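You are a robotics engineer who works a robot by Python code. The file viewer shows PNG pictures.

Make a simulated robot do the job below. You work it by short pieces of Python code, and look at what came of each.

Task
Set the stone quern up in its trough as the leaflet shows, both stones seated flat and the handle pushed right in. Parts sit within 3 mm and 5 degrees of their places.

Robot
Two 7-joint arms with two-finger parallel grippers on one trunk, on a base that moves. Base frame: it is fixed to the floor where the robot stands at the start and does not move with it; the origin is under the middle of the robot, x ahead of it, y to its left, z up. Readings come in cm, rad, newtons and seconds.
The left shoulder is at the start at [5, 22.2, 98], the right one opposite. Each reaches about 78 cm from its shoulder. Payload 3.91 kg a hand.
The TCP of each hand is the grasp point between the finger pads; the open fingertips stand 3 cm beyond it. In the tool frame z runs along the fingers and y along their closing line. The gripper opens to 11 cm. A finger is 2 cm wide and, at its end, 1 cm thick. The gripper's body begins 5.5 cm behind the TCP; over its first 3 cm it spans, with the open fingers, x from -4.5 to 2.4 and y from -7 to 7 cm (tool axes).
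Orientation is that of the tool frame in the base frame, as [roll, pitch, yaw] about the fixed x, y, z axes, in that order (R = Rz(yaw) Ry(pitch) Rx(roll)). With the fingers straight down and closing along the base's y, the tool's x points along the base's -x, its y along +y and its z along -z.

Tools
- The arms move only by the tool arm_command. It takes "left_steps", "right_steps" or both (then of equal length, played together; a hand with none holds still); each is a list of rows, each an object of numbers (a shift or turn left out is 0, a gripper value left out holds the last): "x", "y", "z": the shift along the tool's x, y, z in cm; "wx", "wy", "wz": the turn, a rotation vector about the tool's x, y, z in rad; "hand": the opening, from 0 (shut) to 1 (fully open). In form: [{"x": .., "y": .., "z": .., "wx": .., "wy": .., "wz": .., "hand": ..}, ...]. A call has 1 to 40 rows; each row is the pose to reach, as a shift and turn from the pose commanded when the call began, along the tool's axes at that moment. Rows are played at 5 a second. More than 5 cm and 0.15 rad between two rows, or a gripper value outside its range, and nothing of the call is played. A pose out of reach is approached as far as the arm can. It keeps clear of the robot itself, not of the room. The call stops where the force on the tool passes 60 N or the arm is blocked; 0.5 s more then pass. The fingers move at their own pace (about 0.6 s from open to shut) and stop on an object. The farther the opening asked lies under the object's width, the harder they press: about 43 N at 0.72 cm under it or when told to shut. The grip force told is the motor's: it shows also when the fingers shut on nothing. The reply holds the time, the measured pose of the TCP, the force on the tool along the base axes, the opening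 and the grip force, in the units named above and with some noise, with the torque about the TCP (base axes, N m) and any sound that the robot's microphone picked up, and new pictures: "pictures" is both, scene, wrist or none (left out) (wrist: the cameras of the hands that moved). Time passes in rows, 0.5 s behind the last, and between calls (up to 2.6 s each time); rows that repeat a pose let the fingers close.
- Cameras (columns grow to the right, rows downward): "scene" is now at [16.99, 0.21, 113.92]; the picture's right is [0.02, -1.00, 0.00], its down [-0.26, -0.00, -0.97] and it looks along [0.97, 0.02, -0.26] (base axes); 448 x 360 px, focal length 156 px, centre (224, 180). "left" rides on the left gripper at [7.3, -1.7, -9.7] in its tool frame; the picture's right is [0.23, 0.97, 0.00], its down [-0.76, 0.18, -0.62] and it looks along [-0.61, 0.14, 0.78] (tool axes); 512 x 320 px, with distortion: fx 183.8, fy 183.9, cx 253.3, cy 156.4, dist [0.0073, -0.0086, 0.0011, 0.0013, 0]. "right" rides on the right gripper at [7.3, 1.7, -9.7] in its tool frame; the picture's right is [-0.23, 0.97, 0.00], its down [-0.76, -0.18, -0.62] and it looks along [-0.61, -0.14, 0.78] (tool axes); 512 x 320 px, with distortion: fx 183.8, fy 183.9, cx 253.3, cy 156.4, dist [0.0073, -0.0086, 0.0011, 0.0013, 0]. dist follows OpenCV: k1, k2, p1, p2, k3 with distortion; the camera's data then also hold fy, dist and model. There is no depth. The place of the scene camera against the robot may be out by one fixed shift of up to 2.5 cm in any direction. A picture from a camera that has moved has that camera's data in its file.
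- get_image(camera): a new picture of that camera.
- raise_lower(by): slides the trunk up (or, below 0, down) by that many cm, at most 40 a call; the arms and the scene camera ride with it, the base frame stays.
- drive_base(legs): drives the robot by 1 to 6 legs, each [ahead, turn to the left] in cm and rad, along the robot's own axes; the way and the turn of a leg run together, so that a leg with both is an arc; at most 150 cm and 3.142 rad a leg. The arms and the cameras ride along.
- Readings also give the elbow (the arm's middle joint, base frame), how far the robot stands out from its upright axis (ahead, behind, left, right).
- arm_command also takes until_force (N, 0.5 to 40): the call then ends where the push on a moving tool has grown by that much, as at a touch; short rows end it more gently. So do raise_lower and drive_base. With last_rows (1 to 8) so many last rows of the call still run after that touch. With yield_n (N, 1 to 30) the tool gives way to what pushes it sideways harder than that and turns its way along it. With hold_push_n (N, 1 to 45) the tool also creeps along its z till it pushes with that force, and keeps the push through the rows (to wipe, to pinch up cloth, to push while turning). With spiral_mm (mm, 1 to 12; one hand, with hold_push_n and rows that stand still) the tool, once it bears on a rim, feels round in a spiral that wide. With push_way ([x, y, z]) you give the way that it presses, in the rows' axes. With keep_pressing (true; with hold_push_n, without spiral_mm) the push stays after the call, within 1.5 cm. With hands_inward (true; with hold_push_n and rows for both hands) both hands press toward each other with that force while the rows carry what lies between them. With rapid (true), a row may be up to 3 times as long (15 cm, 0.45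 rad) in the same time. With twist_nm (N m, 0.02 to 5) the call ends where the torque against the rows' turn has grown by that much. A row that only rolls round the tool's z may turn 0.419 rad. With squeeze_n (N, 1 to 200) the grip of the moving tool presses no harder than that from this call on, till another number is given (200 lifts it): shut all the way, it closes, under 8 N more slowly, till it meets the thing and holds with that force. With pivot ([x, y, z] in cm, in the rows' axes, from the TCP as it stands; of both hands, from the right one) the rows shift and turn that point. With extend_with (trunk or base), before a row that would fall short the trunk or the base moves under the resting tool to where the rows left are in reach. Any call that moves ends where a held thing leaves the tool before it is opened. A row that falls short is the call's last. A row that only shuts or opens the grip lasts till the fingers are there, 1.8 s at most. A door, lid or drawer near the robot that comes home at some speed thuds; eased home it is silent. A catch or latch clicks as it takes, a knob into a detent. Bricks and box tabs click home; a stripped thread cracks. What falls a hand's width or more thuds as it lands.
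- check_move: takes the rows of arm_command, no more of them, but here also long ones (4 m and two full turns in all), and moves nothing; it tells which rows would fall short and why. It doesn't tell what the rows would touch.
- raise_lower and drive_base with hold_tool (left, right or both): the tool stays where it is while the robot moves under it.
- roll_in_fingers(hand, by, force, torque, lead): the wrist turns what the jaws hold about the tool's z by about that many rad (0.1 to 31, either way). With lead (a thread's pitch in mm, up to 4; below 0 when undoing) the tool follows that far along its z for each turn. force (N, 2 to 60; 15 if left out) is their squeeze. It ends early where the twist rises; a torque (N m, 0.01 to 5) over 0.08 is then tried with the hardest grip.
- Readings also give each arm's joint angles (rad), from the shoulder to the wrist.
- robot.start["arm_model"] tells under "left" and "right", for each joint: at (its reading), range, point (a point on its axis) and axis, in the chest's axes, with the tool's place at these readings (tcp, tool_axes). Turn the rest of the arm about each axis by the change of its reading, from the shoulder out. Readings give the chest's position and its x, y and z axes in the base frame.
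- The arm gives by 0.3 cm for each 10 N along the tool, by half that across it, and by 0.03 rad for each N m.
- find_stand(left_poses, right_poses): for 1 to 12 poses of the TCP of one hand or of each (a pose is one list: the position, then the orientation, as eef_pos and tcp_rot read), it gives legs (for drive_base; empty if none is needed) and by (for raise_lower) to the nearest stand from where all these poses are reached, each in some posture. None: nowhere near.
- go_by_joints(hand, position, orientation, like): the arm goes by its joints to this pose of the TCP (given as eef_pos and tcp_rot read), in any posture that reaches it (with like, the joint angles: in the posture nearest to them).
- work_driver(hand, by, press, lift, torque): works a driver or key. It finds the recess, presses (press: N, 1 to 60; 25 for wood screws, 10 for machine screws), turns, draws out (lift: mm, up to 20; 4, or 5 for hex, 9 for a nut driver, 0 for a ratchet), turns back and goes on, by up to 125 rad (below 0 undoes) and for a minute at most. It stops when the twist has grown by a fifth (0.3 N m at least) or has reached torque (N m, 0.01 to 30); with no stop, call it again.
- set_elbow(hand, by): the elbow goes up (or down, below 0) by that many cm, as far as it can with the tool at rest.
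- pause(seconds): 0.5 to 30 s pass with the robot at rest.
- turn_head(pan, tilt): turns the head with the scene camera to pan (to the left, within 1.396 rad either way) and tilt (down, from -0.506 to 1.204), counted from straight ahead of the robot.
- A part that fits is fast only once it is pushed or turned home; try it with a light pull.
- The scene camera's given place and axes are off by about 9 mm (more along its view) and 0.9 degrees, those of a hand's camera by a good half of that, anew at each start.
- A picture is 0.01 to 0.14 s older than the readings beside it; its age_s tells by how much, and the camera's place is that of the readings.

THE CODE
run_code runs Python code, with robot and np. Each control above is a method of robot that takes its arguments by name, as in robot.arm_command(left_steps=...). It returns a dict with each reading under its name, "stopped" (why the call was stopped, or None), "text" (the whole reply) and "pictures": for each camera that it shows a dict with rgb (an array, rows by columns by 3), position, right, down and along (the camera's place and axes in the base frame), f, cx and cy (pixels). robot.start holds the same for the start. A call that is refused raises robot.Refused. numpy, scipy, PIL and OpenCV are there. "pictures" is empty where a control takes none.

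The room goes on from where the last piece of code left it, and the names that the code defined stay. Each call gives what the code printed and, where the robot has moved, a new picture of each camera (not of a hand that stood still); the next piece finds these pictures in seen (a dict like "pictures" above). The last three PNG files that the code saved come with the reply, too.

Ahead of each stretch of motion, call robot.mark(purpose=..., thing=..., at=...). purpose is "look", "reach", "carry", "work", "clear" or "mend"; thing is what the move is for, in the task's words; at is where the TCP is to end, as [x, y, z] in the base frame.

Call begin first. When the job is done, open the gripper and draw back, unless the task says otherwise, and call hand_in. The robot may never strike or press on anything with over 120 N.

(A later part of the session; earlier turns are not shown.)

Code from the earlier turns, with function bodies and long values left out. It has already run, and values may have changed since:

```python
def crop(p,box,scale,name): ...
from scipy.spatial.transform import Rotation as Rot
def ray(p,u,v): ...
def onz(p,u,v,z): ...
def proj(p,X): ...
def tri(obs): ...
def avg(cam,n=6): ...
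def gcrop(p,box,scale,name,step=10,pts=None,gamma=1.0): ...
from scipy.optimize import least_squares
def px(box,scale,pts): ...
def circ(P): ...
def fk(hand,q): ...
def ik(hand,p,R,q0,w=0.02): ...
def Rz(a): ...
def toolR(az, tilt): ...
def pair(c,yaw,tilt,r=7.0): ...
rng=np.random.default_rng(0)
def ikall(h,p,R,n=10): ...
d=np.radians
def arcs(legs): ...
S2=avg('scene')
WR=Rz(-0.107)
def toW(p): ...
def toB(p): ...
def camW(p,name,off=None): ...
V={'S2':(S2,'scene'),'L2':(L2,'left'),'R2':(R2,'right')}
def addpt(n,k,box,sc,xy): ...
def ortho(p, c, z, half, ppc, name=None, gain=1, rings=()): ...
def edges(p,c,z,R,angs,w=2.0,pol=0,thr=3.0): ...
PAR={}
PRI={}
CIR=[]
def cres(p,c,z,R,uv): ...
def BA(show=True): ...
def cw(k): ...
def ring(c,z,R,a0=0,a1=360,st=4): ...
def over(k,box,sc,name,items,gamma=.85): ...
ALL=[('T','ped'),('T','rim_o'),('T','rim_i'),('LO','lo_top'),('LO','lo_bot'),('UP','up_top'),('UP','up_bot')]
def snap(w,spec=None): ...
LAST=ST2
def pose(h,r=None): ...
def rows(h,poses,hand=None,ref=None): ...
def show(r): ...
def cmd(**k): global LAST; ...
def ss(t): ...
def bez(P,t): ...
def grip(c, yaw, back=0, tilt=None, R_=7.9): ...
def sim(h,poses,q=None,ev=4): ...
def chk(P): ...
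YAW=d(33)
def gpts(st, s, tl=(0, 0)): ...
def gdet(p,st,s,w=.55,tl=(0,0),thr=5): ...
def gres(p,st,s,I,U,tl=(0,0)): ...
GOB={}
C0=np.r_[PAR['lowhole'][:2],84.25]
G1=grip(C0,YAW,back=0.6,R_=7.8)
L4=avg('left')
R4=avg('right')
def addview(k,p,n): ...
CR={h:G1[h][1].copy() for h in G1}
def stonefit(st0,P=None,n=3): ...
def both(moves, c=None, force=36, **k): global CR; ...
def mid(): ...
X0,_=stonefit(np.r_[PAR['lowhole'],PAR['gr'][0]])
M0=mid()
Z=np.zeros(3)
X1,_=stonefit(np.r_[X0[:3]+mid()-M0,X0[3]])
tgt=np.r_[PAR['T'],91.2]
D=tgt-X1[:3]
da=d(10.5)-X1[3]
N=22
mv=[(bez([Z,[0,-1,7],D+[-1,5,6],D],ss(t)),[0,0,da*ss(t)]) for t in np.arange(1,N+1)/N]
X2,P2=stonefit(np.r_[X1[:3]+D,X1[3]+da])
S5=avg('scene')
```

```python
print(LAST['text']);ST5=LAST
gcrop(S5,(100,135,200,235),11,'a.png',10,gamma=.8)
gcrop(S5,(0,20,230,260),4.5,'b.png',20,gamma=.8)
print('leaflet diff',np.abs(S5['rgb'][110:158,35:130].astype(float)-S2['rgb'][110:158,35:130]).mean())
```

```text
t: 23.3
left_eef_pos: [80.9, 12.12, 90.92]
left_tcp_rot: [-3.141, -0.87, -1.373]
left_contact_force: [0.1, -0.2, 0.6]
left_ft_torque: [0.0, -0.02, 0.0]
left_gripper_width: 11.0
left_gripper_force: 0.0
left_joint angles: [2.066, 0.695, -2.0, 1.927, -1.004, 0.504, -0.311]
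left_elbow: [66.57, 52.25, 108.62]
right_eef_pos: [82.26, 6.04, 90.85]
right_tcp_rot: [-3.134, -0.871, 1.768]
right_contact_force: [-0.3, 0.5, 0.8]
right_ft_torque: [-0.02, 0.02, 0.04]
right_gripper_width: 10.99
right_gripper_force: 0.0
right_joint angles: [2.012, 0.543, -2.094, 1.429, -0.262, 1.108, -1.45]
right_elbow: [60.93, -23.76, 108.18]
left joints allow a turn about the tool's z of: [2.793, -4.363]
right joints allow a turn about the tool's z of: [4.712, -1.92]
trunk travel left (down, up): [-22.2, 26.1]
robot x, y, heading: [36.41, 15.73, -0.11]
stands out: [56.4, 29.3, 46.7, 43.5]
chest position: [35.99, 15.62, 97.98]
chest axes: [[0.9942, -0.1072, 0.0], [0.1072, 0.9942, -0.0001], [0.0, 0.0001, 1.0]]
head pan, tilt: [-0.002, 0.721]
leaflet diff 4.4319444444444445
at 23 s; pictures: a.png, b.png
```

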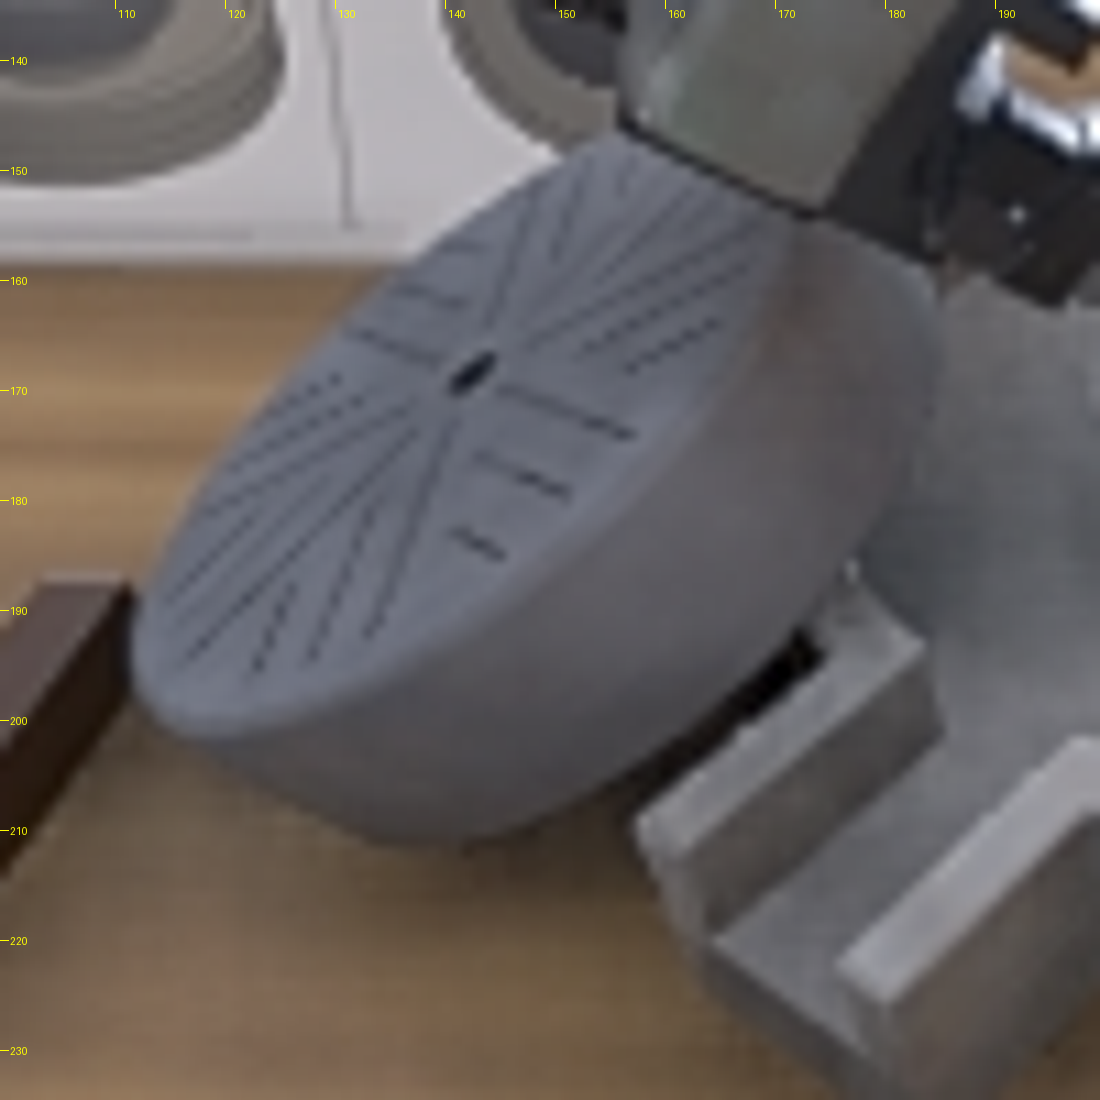

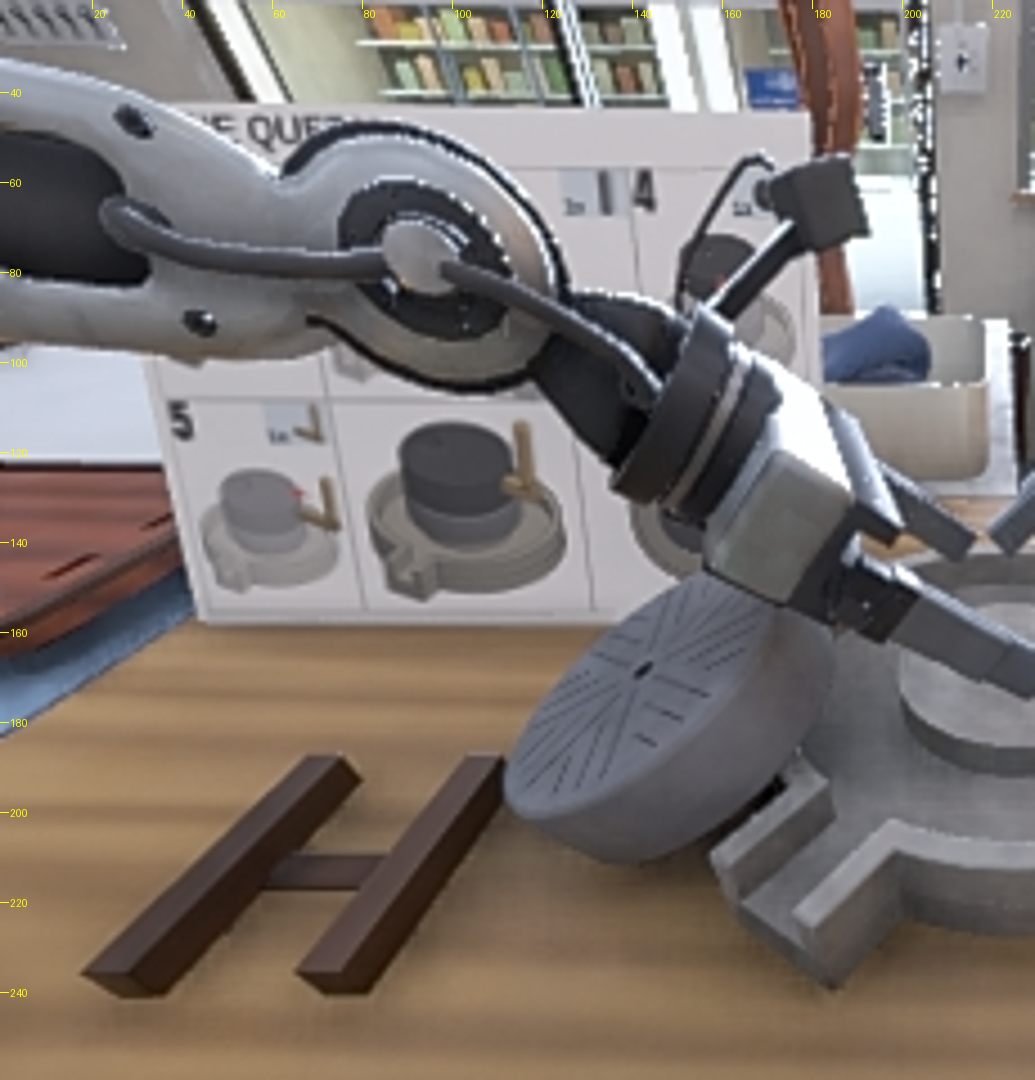

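```python
for k,c,rn,rgs,pol in [('L5','T','ped',[(0,360)],-1),('R5','T','ped',[(0,360)],-1),('L5','T','rim_i',[(0,360)],1),('R5','T','rim_i',[(0,360)],1),('L5','T','rim_o',[(0,360)],0),('R5','T','rim_o',[(0,360)],0)]:
    uv=edges(cw(k),PAR[c],*PAR[rn],d(np.arange(0,360,6)),3,pol,2)
    u,v=uv.T
    if k=='L5': m=((v<178)&(u>188)) if rn=='ped' else (((u<160)&(v<150))|((u>205)&(u<325)&(v<80)))
    else: m=((v<178)&(u<326)) if rn=='ped' else ((u>356)&(v<135))
    CIR.append((k,c,rn,uv[m],.4));print(k,rn,m.sum())
BA(False);print({k:PAR[k].round(3) for k in('left','right','scene','lowhole','T','ped','rim_o','rim_i','gr','vL5','vR5','UP','up_top','pintop')})
ortho(cw('R5'),PAR['T'],PAR['ped'][0]+.7,4,100,'b.png',1.3)
ends=px((100,135),11,[(634,436),(368,637),(186,662),(200,520),(350,333),(528,203)]);hole=px((100,135),11,[(473,373)])[0]
def f(x):
    Rt=Rot.from_rotvec([x[4],x[5],0]).as_matrix();a=x[3]-np.arange(6)*np.pi/4
    P=np.c_[6.85*np.cos(a),6.85*np.sin(a),0*a]@Rt.T+x[:3]
    return np.r_[(proj(cw('S5'),P)-ends).ravel(),proj(cw('S5'),x[:3])[0]-hole]
r=least_squares(f,[42,16,87,d(235),-.5,0]);x=r.x;print(x,r.fun.round(1))
for it in range(2):
    O=gdet(cw('S5'),x[:4],PAR['gr'][1],tl=x[4:],thr=4)
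    r=least_squares(lambda x:np.r_[gres(cw('S5'),x[:4],PAR['gr'][1],*O,x[4:]),.3*f(x)],x,loss='soft_l1',f_scale=.3);x=r.x
XF=x;RT=Rot.from_rotvec([x[4],x[5],0]).as_matrix();print(x[:3],np.degrees(x[3:]),RT[:,2],len(O[0]))
top=ring([0,0],0,7.75)@RT.T+x[:3];bot=top-4.3*RT[:,2];print(top[top[:,2].argmax()],bot[bot[:,2].argmin()])
gcrop(S5,(100,135,200,235),9,'a.png',10,proj(cw('S5'),np.r_[top,bot]),gamma=.8)
gcrop(V['R5'][0],(150,0,380,100),5,'c.png',10,proj(cw('R5'),np.r_[top,bot]),gamma=.8)
```

```text
L5 ped 38
R5 ped 34
L5 rim_i 22
R5 rim_i 8
L5 rim_o 21
R5 rim_o 9
{'left': array([-0.511,  0.191,  0.546,  0.   , -0.002,  0.005]), 'right': array([-0.118,  0.374,  0.061,  0.011, -0.001,  0.005]), 'scene': array([ 0.802, -0.274,  1.727, -0.005,  0.011, -0.006]), 'lowhole': array([36.638, 29.272, 86.22 ]), 'T': array([47.018, -1.648]), 'ped': array([84.407,  6.22 ]), 'rim_o': array([84.675, 13.437]), 'rim_i': array([84.696, 12.03 ]), 'gr': array([0.447, 1.336]), 'vL5': array([-0.029, -0.013,  0.027,  0.   ,  0.001, -0.   ]), 'vR5': array([-0.028,  0.016, -0.023, -0.   , -0.001, -0.   ]), 'UP': array([ 37.166, -32.767]), 'up_top': array([87.241,  7.738]), 'pintop': array([ 60.437, -24.522,  84.181])}
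[43.54201114 16.31365058 86.6168714   4.07070056 -0.44374274 -0.07318567] [-0.3  0.1  0.3 -0.3  0.3 -0.3 -0.3  0.2 -0.6  0.5  1.  -0.8 -0.4  0.7]
[43.06451103 15.94089944 87.12702968] [232.36808279 -25.77512493  -4.96530928] [-0.08366118  0.43428862  0.89688026] 33
[44.25912938  9.09329129 90.55422236] [42.22963574 20.92106652 79.84325187]
at 23 s; pictures: b.png, a.png, c.png
```

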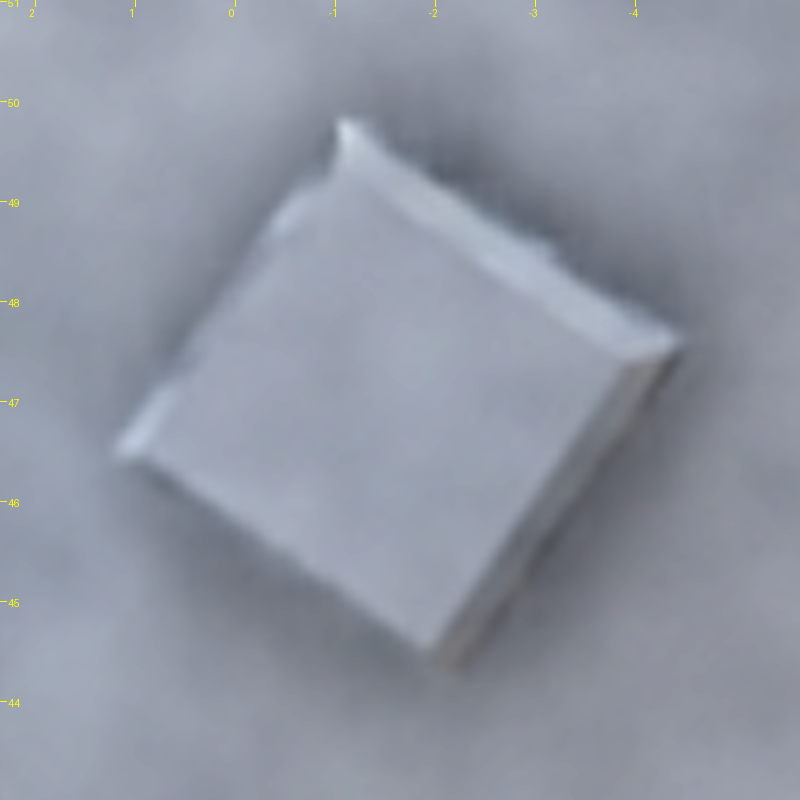

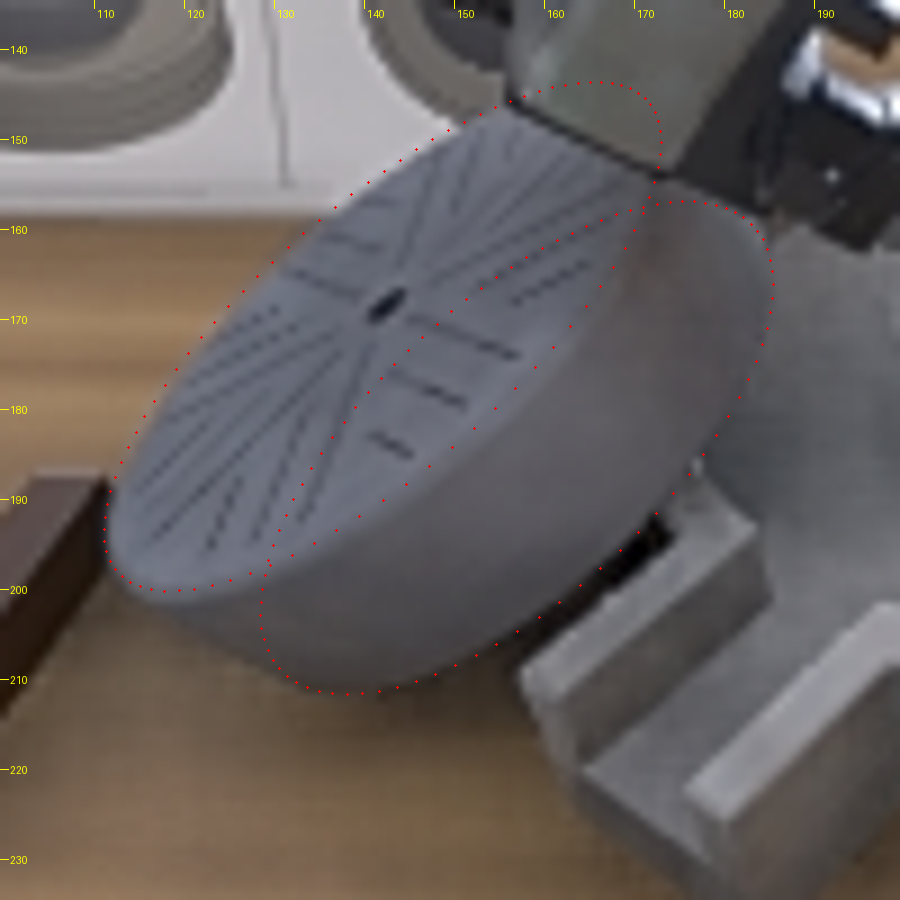

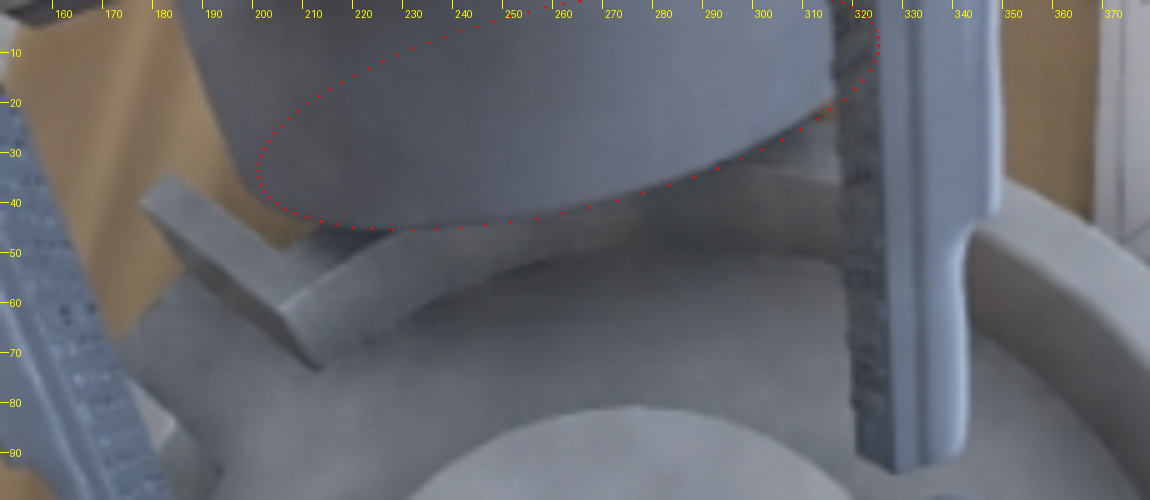

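```python
def gripT(x,yaw,back,up,tl=(d(57),d(30)),dz=-2.05,R_=7.75):
    Rt=Rot.from_rotvec([x[4],x[5],0]).as_matrix();out={}
    for h,t in zip(('left','right'),tl):
        p,R=grip([0,0,dz+up],yaw,back,t,R_)[h];out[h]=(Rt@p+x[:3],Rt@R)
    return out
def slerp(R0,R1,t): return R0@Rot.from_rotvec(Rot.from_matrix(R0.T@R1).as_rotvec()*t).as_matrix()
YAW=d(15)
G=gripT(XF,YAW,1.8,4.0);print(G['left'][0],G['right'][0])
N=16;PATH={}
p0,R0=pose('left');p1,R1=G['left']
PATH['left']=[(bez([p0,p0+[-1,3,9],p1+[1,-4,8],p1],ss(t)),slerp(R0,R1,ss(t))) for t in np.arange(1,N+1)/N]
p0,R0=pose('right');p1,R1=G['right']
PATH['right']=[(bez([p0,p0+[0,-1,4],p1+[0,-3,1],p1],ss(t)),slerp(R0,R1,ss(t))) for t in np.arange(1,N+1)/N]
HP=np.array([[x,y,z] for x in(-1,1) for y in(-6.8,-5.5,5.5,6.8) for z in np.arange(-5.5,3.1,.85)]+[[x,y,z] for x in(-4.5,-1,2.4) for y in np.arange(-7,7.1,1) for z in(-5.5,-7,-8.5,-11)])
def cylclear(p,R,x,th=4.3,R_=7.8):
    Rt=Rot.from_rotvec([x[4],x[5],0]).as_matrix();Q=(HP@R.T+p-x[:3])@Rt
    a=np.hypot(Q[:,0],Q[:,1])-R_;b=np.maximum(Q[:,2],-th-Q[:,2])
    return np.where((a>0)&(b>0),np.hypot(a,b),np.maximum(a,b)).min()
for h in PATH: print(h,round(cylclear(*pose(h),XF),1),[round(float(cylclear(p,R,XF)),1) for p,R in PATH[h]])
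print([round(float(np.linalg.norm(a[0]-b[0])),1) for a,b in zip(PATH['left'],PATH['right'])])
g0=gripT(XF,YAW,0,0);print('lowest',{h:(HP@g0[h][1].T+g0[h][0])[np.argsort((HP@g0[h][1].T+g0[h][0])[:,2])[[0]]].round(1) for h in g0},'body',(HP[88:]@g0['left'][1].T+g0['left'][0])[:,2].min())
more=[gripT(XF,YAW,-1,0)]+[gripT(np.r_[PAR['T'],z,0,0,0],d(y),-1,0) for z,y in((92,18),(88.7,18),(88.7,-5),(88.7,-27))]
chk({h:PATH[h]+[m[h] for m in more] for h in PATH})
```

```text
[40.40680744 26.06195093 86.35052532] [45.32768815  8.10404464 94.01398191]
left 0.6 [0.8, 1.5, 2.6, 3.9, 5.0, 4.1, 2.9, 3.0, 3.3, 3.4, 3.2, 2.7, 2.3, 2.4, 2.4, 2.3]
right 9.7 [9.7, 9.9, 10.0, 10.0, 9.7, 9.1, 8.2, 7.0, 5.8, 4.6, 3.7, 3.0, 2.7, 2.4, 2.2, 2.1]
[6.4, 6.8, 7.5, 8.5, 9.6, 10.9, 12.2, 13.5, 14.8, 16.1, 17.2, 18.2, 19.0, 19.6, 20.0, 20.1]
lowest {'left': array([[48.2, 22.5, 80.9]]), 'right': array([[51.5, 10.4, 86.4]])} body 82.2884716505738
every row is in reach
at 23 s; pictures: scene
```

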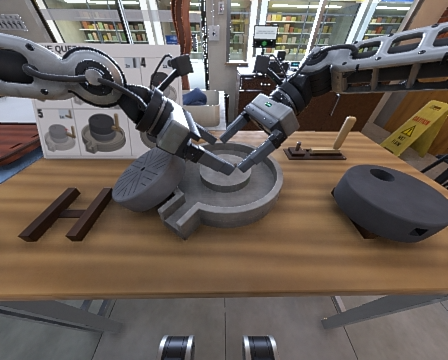

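```python
YAW=d(12)
G=gripT(XF,YAW,1.8,4.0)
p0,R0=pose('left');p1,R1=G['left']
PATH['left']=[(bez([p0,p0+[-1,3,9],p1+[1,-4,8],p1],ss(t)),slerp(R0,R1,ss(t))) for t in np.arange(1,N+1)/N]
p0,R0=pose('right');p1,R1=G['right']
PATH['right']=[(bez([p0,p0+[0,-1,4],p1+[0,-3,1],p1],ss(t)),slerp(R0,R1,ss(t))) for t in np.arange(1,N+1)/N]
robot.mark(purpose="mend",thing="lower stone",at=list(toB(gripT(XF,YAW,0,0)['right'][0])))
cmd(left_steps=rows('left',PATH['left']),right_steps=rows('right',PATH['right']))
print(G['left'][0],G['right'][0])
def stonefit(st0,P=None,n=3):
    P=P or {h:avg(h,n) for h in('left','right')};C={h:camW(P[h],h) for h in P};x=np.r_[st0,0,0][:6];s=PAR['gr'][1]
    for it in range(2):
        O={h:gdet(C[h],x[:4],s,tl=x[4:]) for h in C};O={h:o for h,o in O.items() if len(o[0])>3}
        r=least_squares(lambda x:np.concatenate([gres(C[h],x[:4],s,*O[h],x[4:]) for h in O]),x,loss='soft_l1',f_scale=.5);x=r.x
    print('stone',x[:3].round(2),'ang',np.degrees(x[3:]).round(2),'rms',np.std(r.fun).round(2),[len(O[h][0]) for h in O])
    Rt=Rot.from_rotvec([x[4],x[5],0]).as_matrix()
    for h in('left','right'):
        p,R=pose(h);Q=(np.array([[1,-5.5,3],[1,5.5,3]])@R.T+p-x[:3])@Rt
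        print('  tips',h,'r',np.hypot(Q[:,0],Q[:,1]).round(2),'z',Q[:,2].round(2))
    return x,P
XF[3]=XF[3]-d(225)
XF,P6=stonefit(XF)
```

```text
t 26.9 stopped: None
left [40.87 26.14 86.4 ] az -78.0 tilt 30.4 roll 0.6 F [-0.  -0.6  0.2] M [0.01 0.   0.04] w 11.0 0.0 q [1.777, 1.459, -1.859, 1.859, -0.578, 1.012, -1.307]
right [44.7   7.92 94.14] az 101.7 tilt 56.2 roll 0.0 F [-0.2 -0.5  0.7] M [ 0.02  0.   -0.01] w 10.99 0.2 q [2.222, 0.14, -2.129, 1.374, -0.316, 0.979, -1.031]
chest [ 0.08  0.05 97.95] ["left joints allow a turn about the tool's z of: [1.745, -4.363]", "right joints allow a turn about the tool's z of: [4.363, -2.269]"]
[40.90272213 26.17856439 86.34031762] [44.79990256  7.9799368  94.02484563]
stone [42.84 15.6  87.16] ang [  7.53 -26.03  -4.92] rms 0.11 [35, 56]
  tips left r [9.44 9.11] z [2.14 2.14]
  tips right r [8.81 9.12] z [2.06 2.15]
at 27 s; pictures: scene, right, left
```

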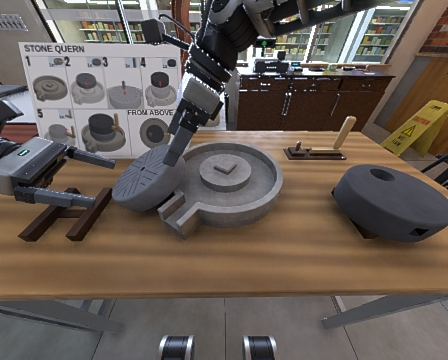

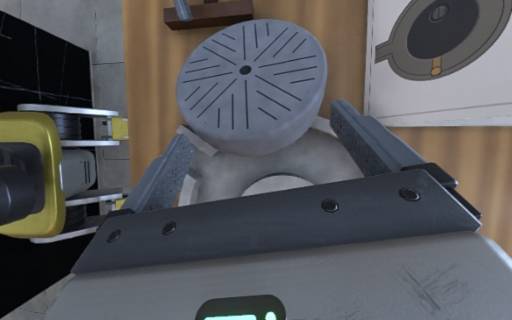

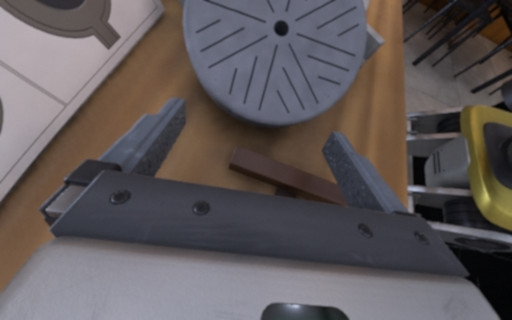

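```python
G1=gripT(XF,YAW,0.4,0,dz=-2.1)
N=7;PATH={}
for h in G1:
    p0,R0=G[h];p1=G1[h][0];m=gripT(XF,YAW,1.6,.6)[h][0]
    PATH[h]=[(bez([p0,m,p1],ss(t)),G1[h][1]) for t in np.arange(1,N+1)/N]
cmd(left_steps=rows('left',PATH['left']),right_steps=rows('right',PATH['right']))
CR={h:G1[h][1].copy() for h in G1}
if max(np.linalg.norm(LAST[h+'_contact_force']) for h in G1)<4 and not LAST['stopped']:
    both([(Z,Z)]*12,force=43)
X0,_=stonefit(XF)
```

```text
t 28.7 stopped: None
left [41.25 22.84 83.17] az -78.1 tilt 30.5 roll 0.7 F [ 0.7 -0.5  0.2] M [0.02 0.02 0.  ] w 11.0 0.1 q [1.703, 1.391, -1.89, 1.904, -0.585, 0.862, -1.335]
right [44.62  7.25 89.91] az 101.8 tilt 56.4 roll -0.6 F [-0.4  1.  -0.3] M [ 0.02 -0.01  0.  ] w 10.99 0.0 q [2.171, 0.152, -2.178, 1.436, -0.33, 0.894, -1.068]
chest [ 0.07  0.06 97.93] ["left joints allow a turn about the tool's z of: [1.745, -4.538]", "right joints allow a turn about the tool's z of: [4.363, -2.269]"]
t 31.3 stopped: None
left [41.4  22.57 83.37] az -77.7 tilt 32.8 roll 1.0 F [-11.9  41.4 -12.7] M [ 0.73  0.19 -0.08] w 11.01 0.8 q [1.723, 1.374, -1.887, 1.913, -0.646, 0.864, -1.255]
right [44.78  7.67 89.83] az 102.2 tilt 57.6 roll -1.0 F [  3.9 -38.2  15.2] M [-0.49  0.31  0.51] w 11.0 0.2 q [2.164, 0.122, -2.173, 1.401, -0.342, 0.922, -1.056]
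chest [-0.04 -0.06 97.99] ["left joints allow a turn about the tool's z of: [1.745, -4.538]", "right joints allow a turn about the tool's z of: [4.363, -2.269]"]
sum F [-8.   3.2  2.5] mid [43.09 15.12 86.6 ]
stone [43.08 15.64 87.33] ang [  8.34 -26.31  -5.18] rms 0.4 [29, 45]
  tips left r [7.9  8.04] z [-2.43 -2.36]
  tips right r [7.72 7.59] z [-2.08 -2.16]
at 31 s; pictures: scene, right, left
```

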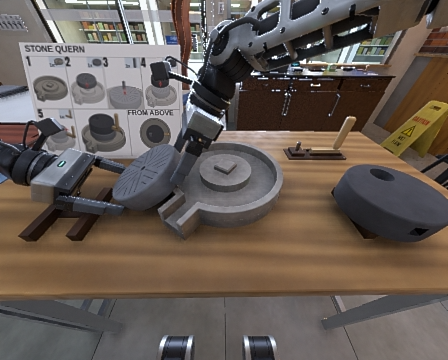

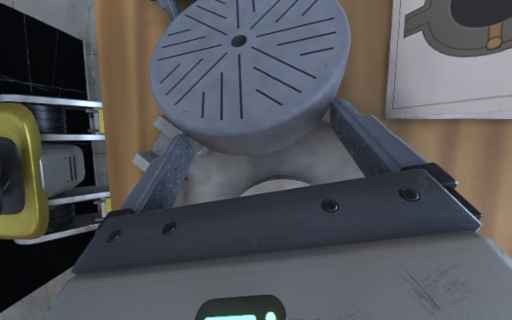

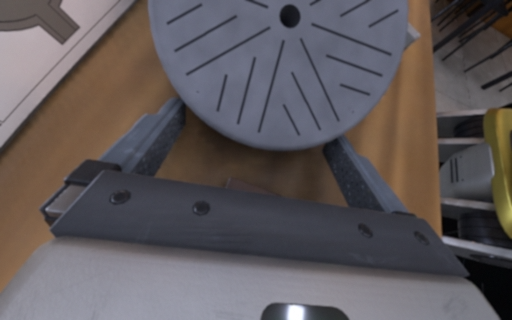

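```python
def ease(N,k=.25):
    t=(np.arange(N)+.5)/N;v=np.minimum(1,np.minimum(t,1-t)/k);return np.cumsum(v)/v.sum()
def ctr(x): return x[:3]-2.2*Rot.from_rotvec([x[4],x[5],0]).as_matrix()[:,2]
w=-.5*np.array([X0[4],X0[5],0]);D=np.array([0,0,3.0]);c=ctr(X0)
both([(D*t,w*t) for t in ease(12)],c=c,force=43)
def predict(x,c,D,w):
    Rw=Rot.from_rotvec(w).as_matrix();R=Rw@Rot.from_rotvec([x[4],x[5],0]).as_matrix()@Rz(x[3]);n=R[:,2]
    ax=np.cross([0,0,1],n);tl=ax/max(np.linalg.norm(ax),1e-9)*np.arccos(min(1,n[2]));Q=Rot.from_rotvec(tl).as_matrix().T@R
    return np.r_[Rw@(x[:3]-c)+c+D,np.arctan2(Q[1,0],Q[0,0]),tl[:2]]
X1,_=stonefit(predict(X0,c,D-[0,0,.5],w))
```

```text
t 34.0 stopped: None
left [41.76 22.34 86.92] az -77.6 tilt 47.9 roll 1.1 F [ -6.6  41.1 -23.7] M [ 1.32  0.05 -0.07] w 11.01 0.4 q [1.923, 1.293, -1.871, 1.941, -0.922, 1.056, -0.862]
right [45.04  6.9  90.46] az 102.1 tilt 44.5 roll -0.8 F [  5.3 -40.7   5.7] M [-0.42  0.28  0.55] w 11.02 0.8 q [2.051, 0.284, -2.072, 1.466, -0.3, 0.846, -1.169]
chest [ 0.09 -0.   97.92] ["left joints allow a turn about the tool's z of: [2.094, -4.014]", "right joints allow a turn about the tool's z of: [4.712, -2.269]"]
sum F [ -1.4   0.5 -18. ] mid [43.4  14.62 88.69]
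stone [43.3  15.43 89.49] ang [  7.94 -11.78   0.61] rms 1.99 [29, 29]
  tips left r [7.57 7.36] z [-3.   -3.39]
  tips right r [7.93 7.87] z [-1.79 -1.36]
at 34 s; pictures: scene, right, left
```

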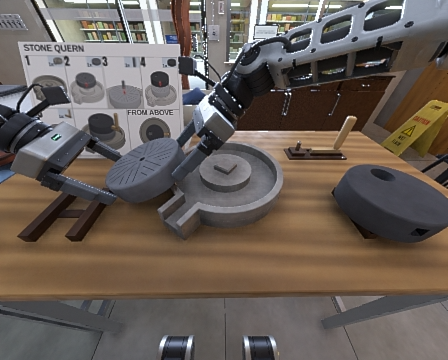

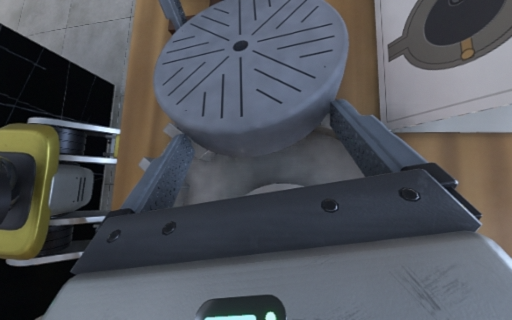

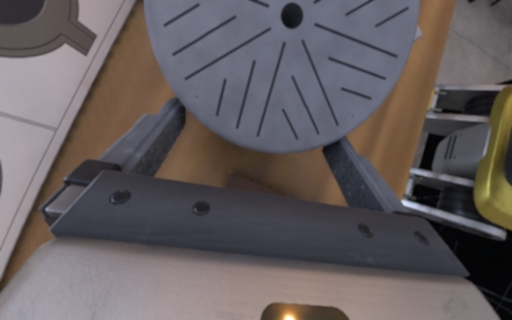

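```python
def tips():
    return {h:np.array([[1,-5.5,3],[1,5.5,3]])@pose(h)[1].T+pose(h)[0] for h in('left','right')}
def fromtips(ang,dz=2.2):
    T=tips();A=np.r_[T['left'],T['right']];m=A.mean(0);n=np.linalg.svd(A-m)[2][2];n*=np.sign(n[2])
    ax=np.cross([0,0,1],n);tl=ax/max(np.linalg.norm(ax),1e-9)*np.arccos(n[2])
    return np.r_[m+dz*n,ang,tl[:2]]
def stonefit(st0,P=None,n=3):
    P=P or {h:avg(h,n) for h in('left','right')};C={h:camW(P[h],h) for h in P};s=PAR['gr'][1];best=None
    for tr in range(8):
        x=np.r_[st0,0,0][:6]+(0 if tr==0 else rng.normal(0,1,6)*[.2,.2,.25,.015,.02,.02])
        for it in range(3):
            O={h:gdet(C[h],x[:4],s,tl=x[4:]) for h in C};O={h:o for h,o in O.items() if len(o[0])>3}
            r=least_squares(lambda x:np.concatenate([gres(C[h],x[:4],s,*O[h],x[4:]) for h in O]),x,loss='soft_l1',f_scale=.5);x=r.x
        if best is None or np.std(r.fun)<best[0]: best=(np.std(r.fun),x,[len(O[h][0]) for h in O])
        if best[0]<.6:break
    x=best[1]
    print('stone',x[:3].round(2),'ang',np.degrees(x[3:]).round(2),'rms',round(best[0],2),best[2])
    Rt=Rot.from_rotvec([x[4],x[5],0]).as_matrix()
    for h,T in tips().items():
        Q=(T-x[:3])@Rt;print('  tips',h,'r',np.hypot(Q[:,0],Q[:,1]).round(2),'z',Q[:,2].round(2))
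    return x,P
x=fromtips(d(8.3));print(x[:3],np.degrees(x[3:]))
X1,_=stonefit(x)
```

```text
[43.25048278 15.40056816 89.2840413 ] [  8.3        -19.7283544   -3.34267422]
stone [43.32 15.1  89.27] ang [  8.75 -16.76  -2.71] rms 0.43 [29, 51]
  tips left r [7.89 7.79] z [-2.39 -2.37]
  tips right r [7.64 7.56] z [-1.81 -1.8 ]
at 34 s; pictures: none, as the robot has not moved
```

```python
def percam(x0,P):
    s=PAR['gr'][1]
    for h in P:
        C=camW(P[h],h);O=gdet(C,x0[:4],s,tl=x0[4:])
        r=least_squares(lambda x:gres(C,x[:4],s,*O,x[4:]),x0,loss='soft_l1',f_scale=.3);x=r.x
        Rt=Rot.from_rotvec([x[4],x[5],0]).as_matrix();Q=(tips()[h]-x[:3])@Rt
        print('  own cam',h,x[:3].round(2),np.degrees(x[3:]).round(1),'r',np.hypot(Q[:,0],Q[:,1]).round(2),'z',Q[:,2].round(2),'az',np.degrees(np.arctan2(Q[:,1],Q[:,0])-x[3]).round(1),'rms',np.std(r.fun).round(2))
Pa=_;percam(X1,Pa)
LAST=robot.pause(seconds=1.0);show(LAST)
X1,Pb=stonefit(X1);percam(X1,Pb)
gcrop(Pb['right'],(130,0,390,190),5,'a.png',20,gamma=.8)
gcrop(avg('scene'),(60,100,240,230),7,'b.png',20,gamma=.8)
```

```text
own cam left [43.26 15.2  89.41] [  8.4 -17.2  -2.9] r [7.9  7.73] z [-2.51 -2.49] az [ 48.8 138.3] rms 0.11
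  own cam right [43.33 15.16 89.2 ] [  8.5 -16.9  -2.8] r [7.7  7.59] z [-1.77 -1.77] az [-132.7  -40.7] rms 0.09
t 35.0 stopped: None
left [41.76 22.34 86.93] az -77.6 tilt 47.9 roll 1.0 F [ -5.4  41.4 -24.1] M [1.31 0.23 0.  ] w 11.01 0.9 q [1.923, 1.295, -1.871, 1.941, -0.922, 1.054, -0.862]
right [45.04  6.89 90.45] az 102.3 tilt 44.5 roll -0.8 F [  4.3 -40.8   6.2] M [-0.44  0.1   0.63] w 11.02 1.0 q [2.051, 0.286, -2.072, 1.468, -0.302, 0.845, -1.169]
chest [ 0.09  0.01 97.92] []
stone [43.32 15.1  89.27] ang [  8.77 -16.65  -2.76] rms 0.44 [29, 51]
  tips left r [7.88 7.79] z [-2.38 -2.37]
  tips right r [7.66 7.54] z [-1.81 -1.81]
  own cam left [43.26 15.18 89.41] [  8.4 -17.1  -2.9] r [7.89 7.74] z [-2.5  -2.48] az [ 48.8 138.3] rms 0.11
  own cam right [43.34 15.15 89.2 ] [  8.5 -16.8  -2.9] r [7.72 7.57] z [-1.78 -1.78] az [-132.7  -40.7] rms 0.09
at 35 s; pictures: scene, a.png, b.png
```

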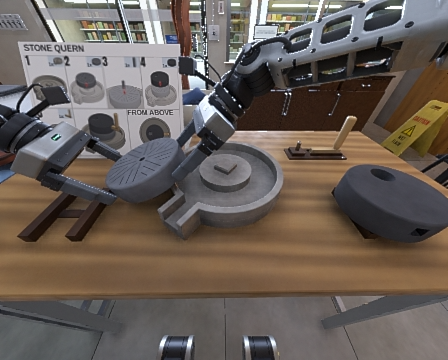

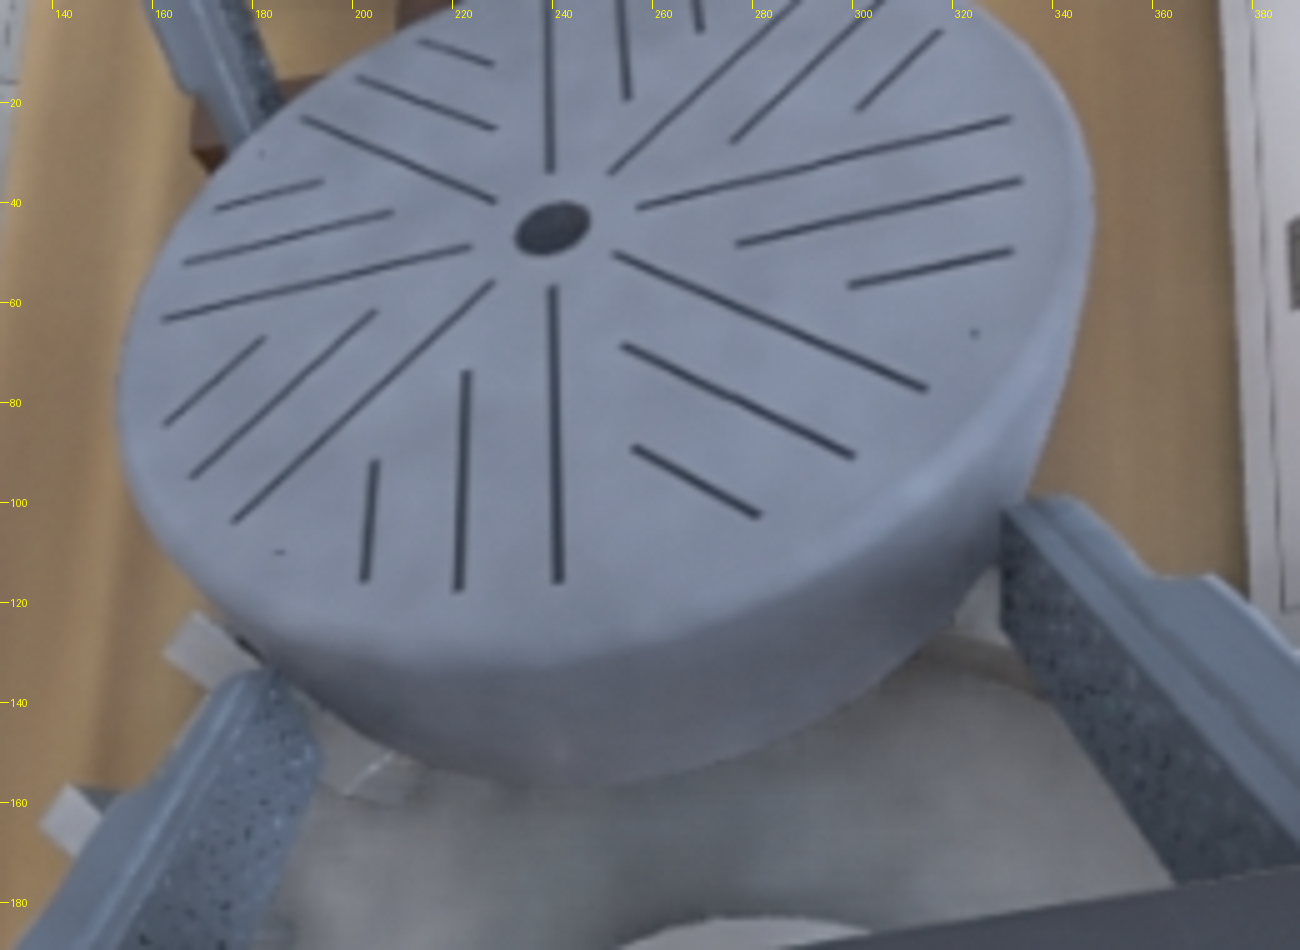

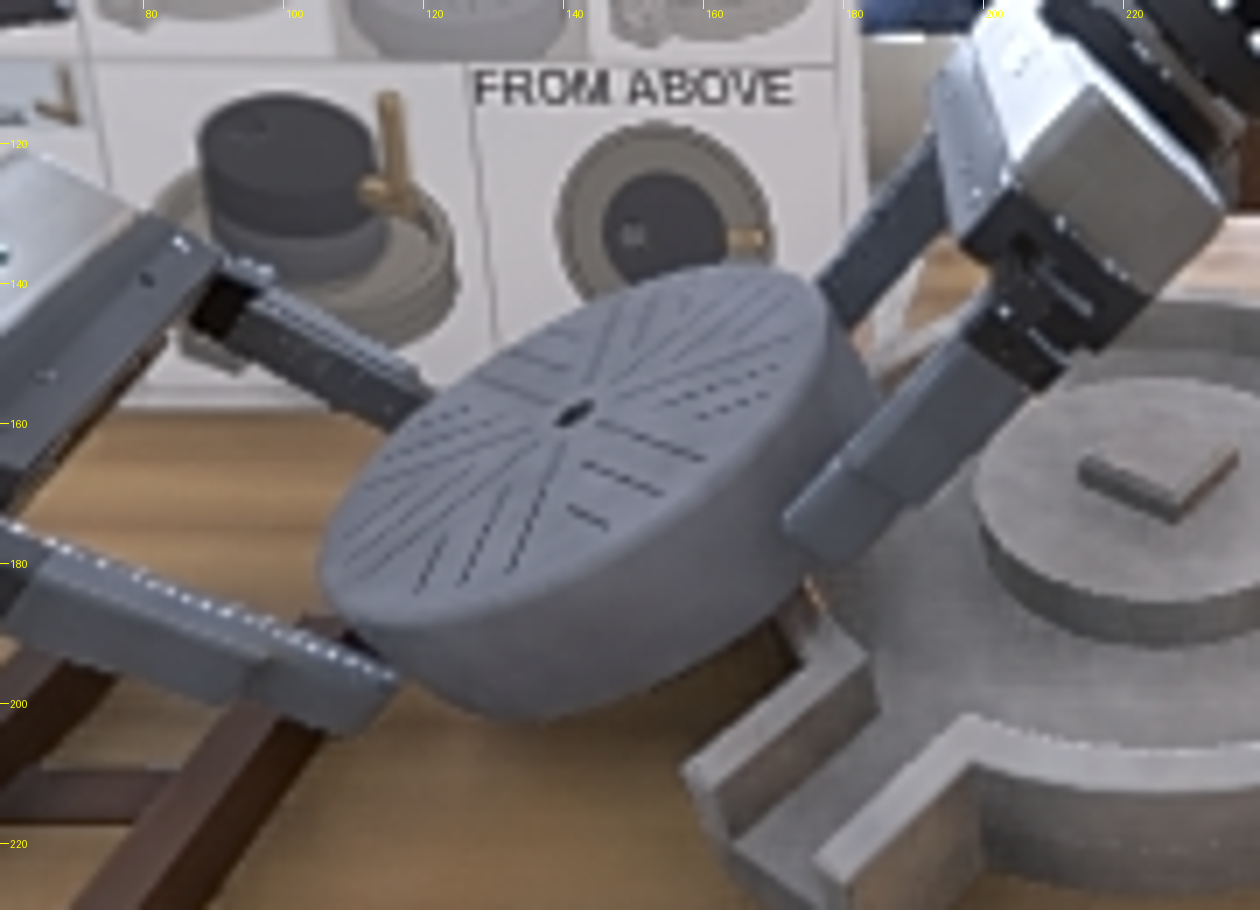

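```python
w=-.85*np.array([X1[4],X1[5],0]);D=np.array([0.2,-1.0,2.2]);c=ctr(X1)
both([(D*t,w*t) for t in ease(12)],c=c,force=43)
x=fromtips(X1[3]);x[4]+=d(3);X2,Pb=stonefit(x);percam(X2,Pb)
```

```text
t 37.8 stopped: None
left [42.02 20.85 90.85] az -77.5 tilt 61.8 roll 0.3 F [ -6.5  45.2 -10.7] M [ 1.15  0.41 -0.01] w 11.01 1.3 q [2.068, 1.126, -1.847, 1.913, -1.035, 1.26, -0.611]
right [45.51  4.87 89.8 ] az 102.4 tilt 30.4 roll -0.1 F [  6.  -44.5  -6.2] M [-0.41 -0.31  0.62] w 11.02 1.3 q [1.862, 0.452, -1.939, 1.517, -0.253, 0.803, -1.346]
chest [ 0.09  0.01 97.92] ["left joints allow a turn about the tool's z of: [2.443, -3.84]", "right joints allow a turn about the tool's z of: [4.887, -2.094]"]
sum F [ -0.5   0.7 -16.9] mid [43.77 12.86 90.32]
stone [43.82 13.29 91.1 ] ang [ 8.39 -0.63  0.05] rms 0.15 [28, 50]
  tips left r [7.69 7.86] z [-2.37 -2.34]
  tips right r [7.86 7.65] z [-2.02 -2.  ]
  own cam left [43.81 13.34 91.2 ] [ 8.4 -0.8 -0.1] r [7.65 7.84] z [-2.47 -2.42] az [ 49.5 140. ] rms 0.1
  own cam right [43.85 13.22 91.14] [ 8.4 -0.7  0. ] r [7.83 7.59] z [-2.07 -2.06] az [-132.4  -41.3] rms 0.07
at 38 s; pictures: scene, right, left
```

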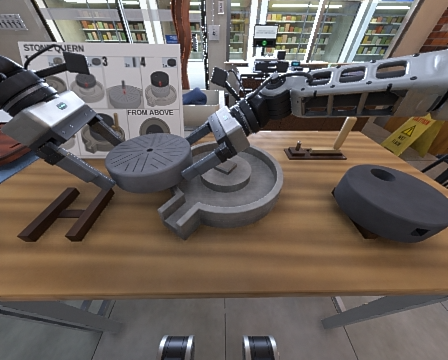

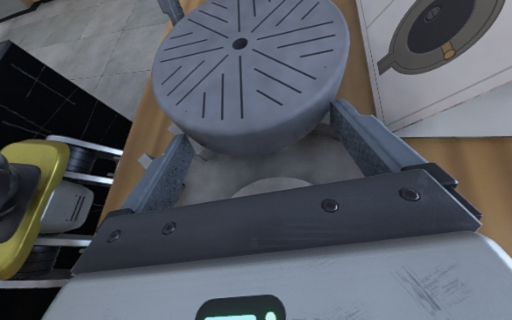

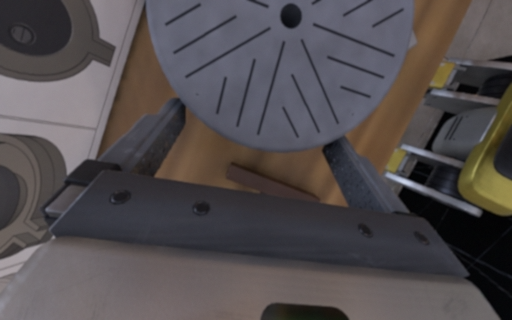

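```python
robot.mark(purpose="carry",thing="lower stone",at=list(toB(pose('right')[0]+np.r_[PAR['T'],88.8]-X2[:3])))
w=np.array([-X2[4],-X2[5],d(10.5)-X2[3]]);D=np.r_[PAR['T'],90.7]-X2[:3];c=ctr(X2)
both([(D*[t,t,t**4],w*t) for t in ease(32,.2)],c=c,force=43)
x=fromtips(d(10.5));x[4]+=d(2);X3,Pb=stonefit(x);percam(X3,Pb)
S7=avg('scene');V['S7']=(S7,'scene');over('S7',(130,100,320,250),6,'c.png',ALL[:3])
```

```text
t 44.6 stopped: None
left [44.98  5.81 90.14] az -76.1 tilt 63.0 roll -0.1 F [ -8.   42.5 -12.5] M [ 1.12  0.3  -0.23] w 11.01 0.9 q [2.004, 0.66, -1.815, 1.796, -1.115, 1.068, -0.274]
right [ 48.82 -10.02  89.41] az 103.6 tilt 29.5 roll 0.3 F [  8.8 -41.6  -5.7] M [-0.41 -0.09  0.42] w 11.02 0.9 q [1.789, 0.733, -1.89, 1.379, -0.309, 1.18, -1.513]
chest [ 0.09 -0.03 97.92] ["left joints allow a turn about the tool's z of: [2.793, -3.84]", "right joints allow a turn about the tool's z of: [4.887, -1.745]"]
sum F [  0.8   0.9 -18.2] mid [46.9  -2.11 89.77]
stone [46.89 -1.72 90.47] ang [ 9.43 -2.31 -0.98] rms 0.32 [28, 51]
  tips left r [7.82 7.91] z [-2.34 -2.29]
  tips right r [7.73 7.6 ] z [-1.9  -1.91]
  own cam left [46.94 -1.61 90.64] [ 9.8 -2.4 -1. ] r [7.71 7.9 ] z [-2.49 -2.45] az [ 50.  139.6] rms 0.11
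  own cam right [46.88 -1.8  90.53] [ 9.8 -2.2 -0.7] r [7.66 7.58] z [-1.95 -1.92] az [-132.7  -40.3] rms 0.08
at 45 s; pictures: scene, right, left, c.png
```

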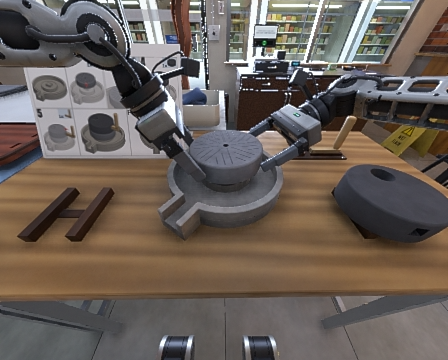

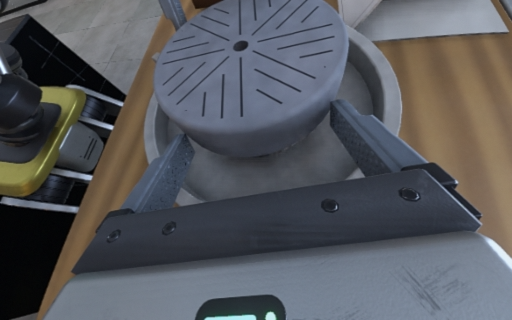

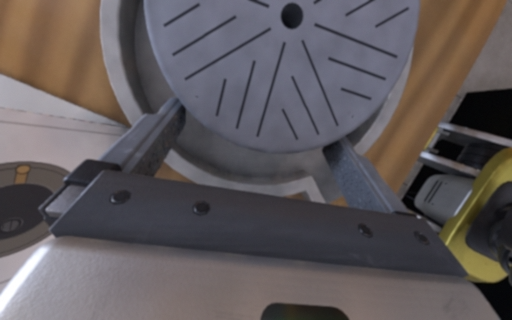

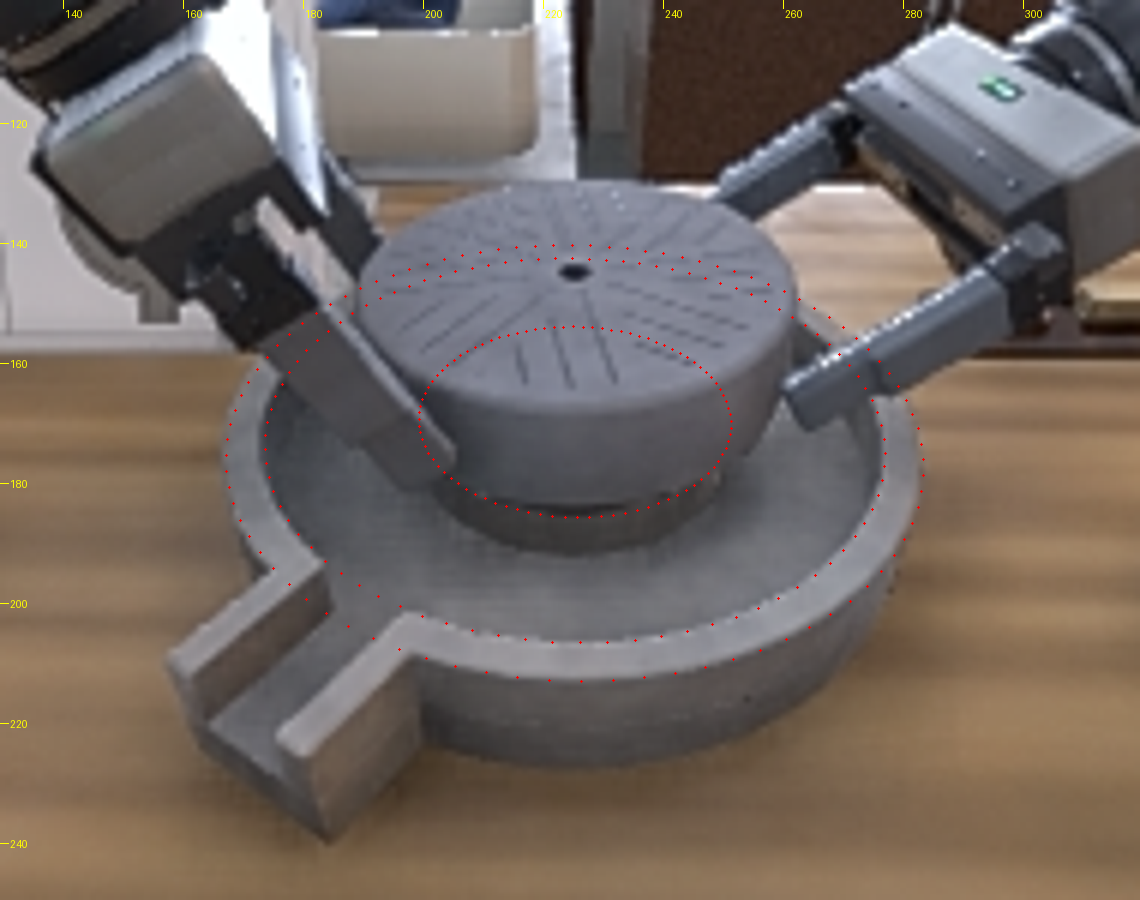

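```python
def rimfit(P,masks):
    out={}
    for h in P:
        C=camW(P[h],h);E=[]
        for rn,pol in(('rim_i',1),('rim_o',0)):
            uv=edges(C,PAR['T'],*PAR[rn],d(np.arange(0,360,3)),3.5,pol,2);uv=uv[masks[h](*uv.T)];E.append((rn,uv))
        r=least_squares(lambda c:np.concatenate([cres(C,c,*PAR[rn],uv) for rn,uv in E if len(uv)]),PAR['T'],loss='soft_l1',f_scale=.3)
        print(' rim',h,r.x.round(2),len(r.fun),np.std(r.fun).round(2));out[h]=r.x
    return out
TT=rimfit(Pb,{'left':lambda u,v:((u<150)&(v<100))|((u>185)&(u<270)&(v>150)&(v<183))|((u>365)&(v>60)&(v<145)),'right':lambda u,v:((u>350)&(v<115))|((u<165)&(v>100)&(v<150))})
bc=X3[:3]-4.4*Rot.from_rotvec([X3[4],X3[5],0]).as_matrix()[:,2];print('bottom centre',bc)
```

```text
rim left [47.12 -1.65] 54 0.65
 rim right [46.97 -1.84] 57 0.54
bottom centre [46.96712338 -1.89948841 86.07824241]
at 45 s; pictures: none, as the robot has not moved
```

```python
w=d([2.0,.85,.7]);D=np.array([.13,-.04,-1.3])
both([(D*[min(1,2*t),min(1,2*t),t],w*min(1,2*t)) for t in ease(8)],c=X3[:3],force=43)
x=fromtips(d(10.5));x[4]+=d(2);X4,Pb=stonefit(x);percam(X4,Pb)
```

```text
t 46.4 stopped: None
left [44.98  5.67 89.74] az -75.3 tilt 64.4 roll 0.2 F [-9.8 41.8 -0.8] M [ 0.95  0.37 -0.3 ] w 11.01 0.7 q [2.0, 0.639, -1.826, 1.785, -1.122, 1.079, -0.255]
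right [ 49.1  -10.12  88.38] az 104.2 tilt 27.2 roll 0.1 F [  9.4 -42.6   1.5] M [-0.17 -0.05  0.56] w 11.02 1.0 q [1.733, 0.724, -1.869, 1.342, -0.284, 1.201, -1.56]
chest [-0.02 -0.04 97.93] ["left joints allow a turn about the tool's z of: [2.793, -3.84]", "right joints allow a turn about the tool's z of: [4.887, -1.745]"]
sum F [-0.4 -0.8  0.7] mid [47.04 -2.23 89.06]
stone [47.02 -1.8  89.89] ang [10.16 -0.12 -0.13] rms 0.29 [28, 52]
  tips left r [7.75 7.88] z [-2.44 -2.38]
  tips right r [7.77 7.72] z [-2.01 -2.01]
  own cam left [47.05 -1.81 89.82] [10.3 -0.2 -0. ] r [7.75 7.91] z [-2.35 -2.32] az [ 50.3 139.5] rms 0.11
  own cam right [47.   -1.84 89.91] [10.5  0.   0.1] r [7.72 7.73] z [-2.03 -2.  ] az [-131.6  -40.9] rms 0.08
at 46 s; pictures: scene, right, left
```

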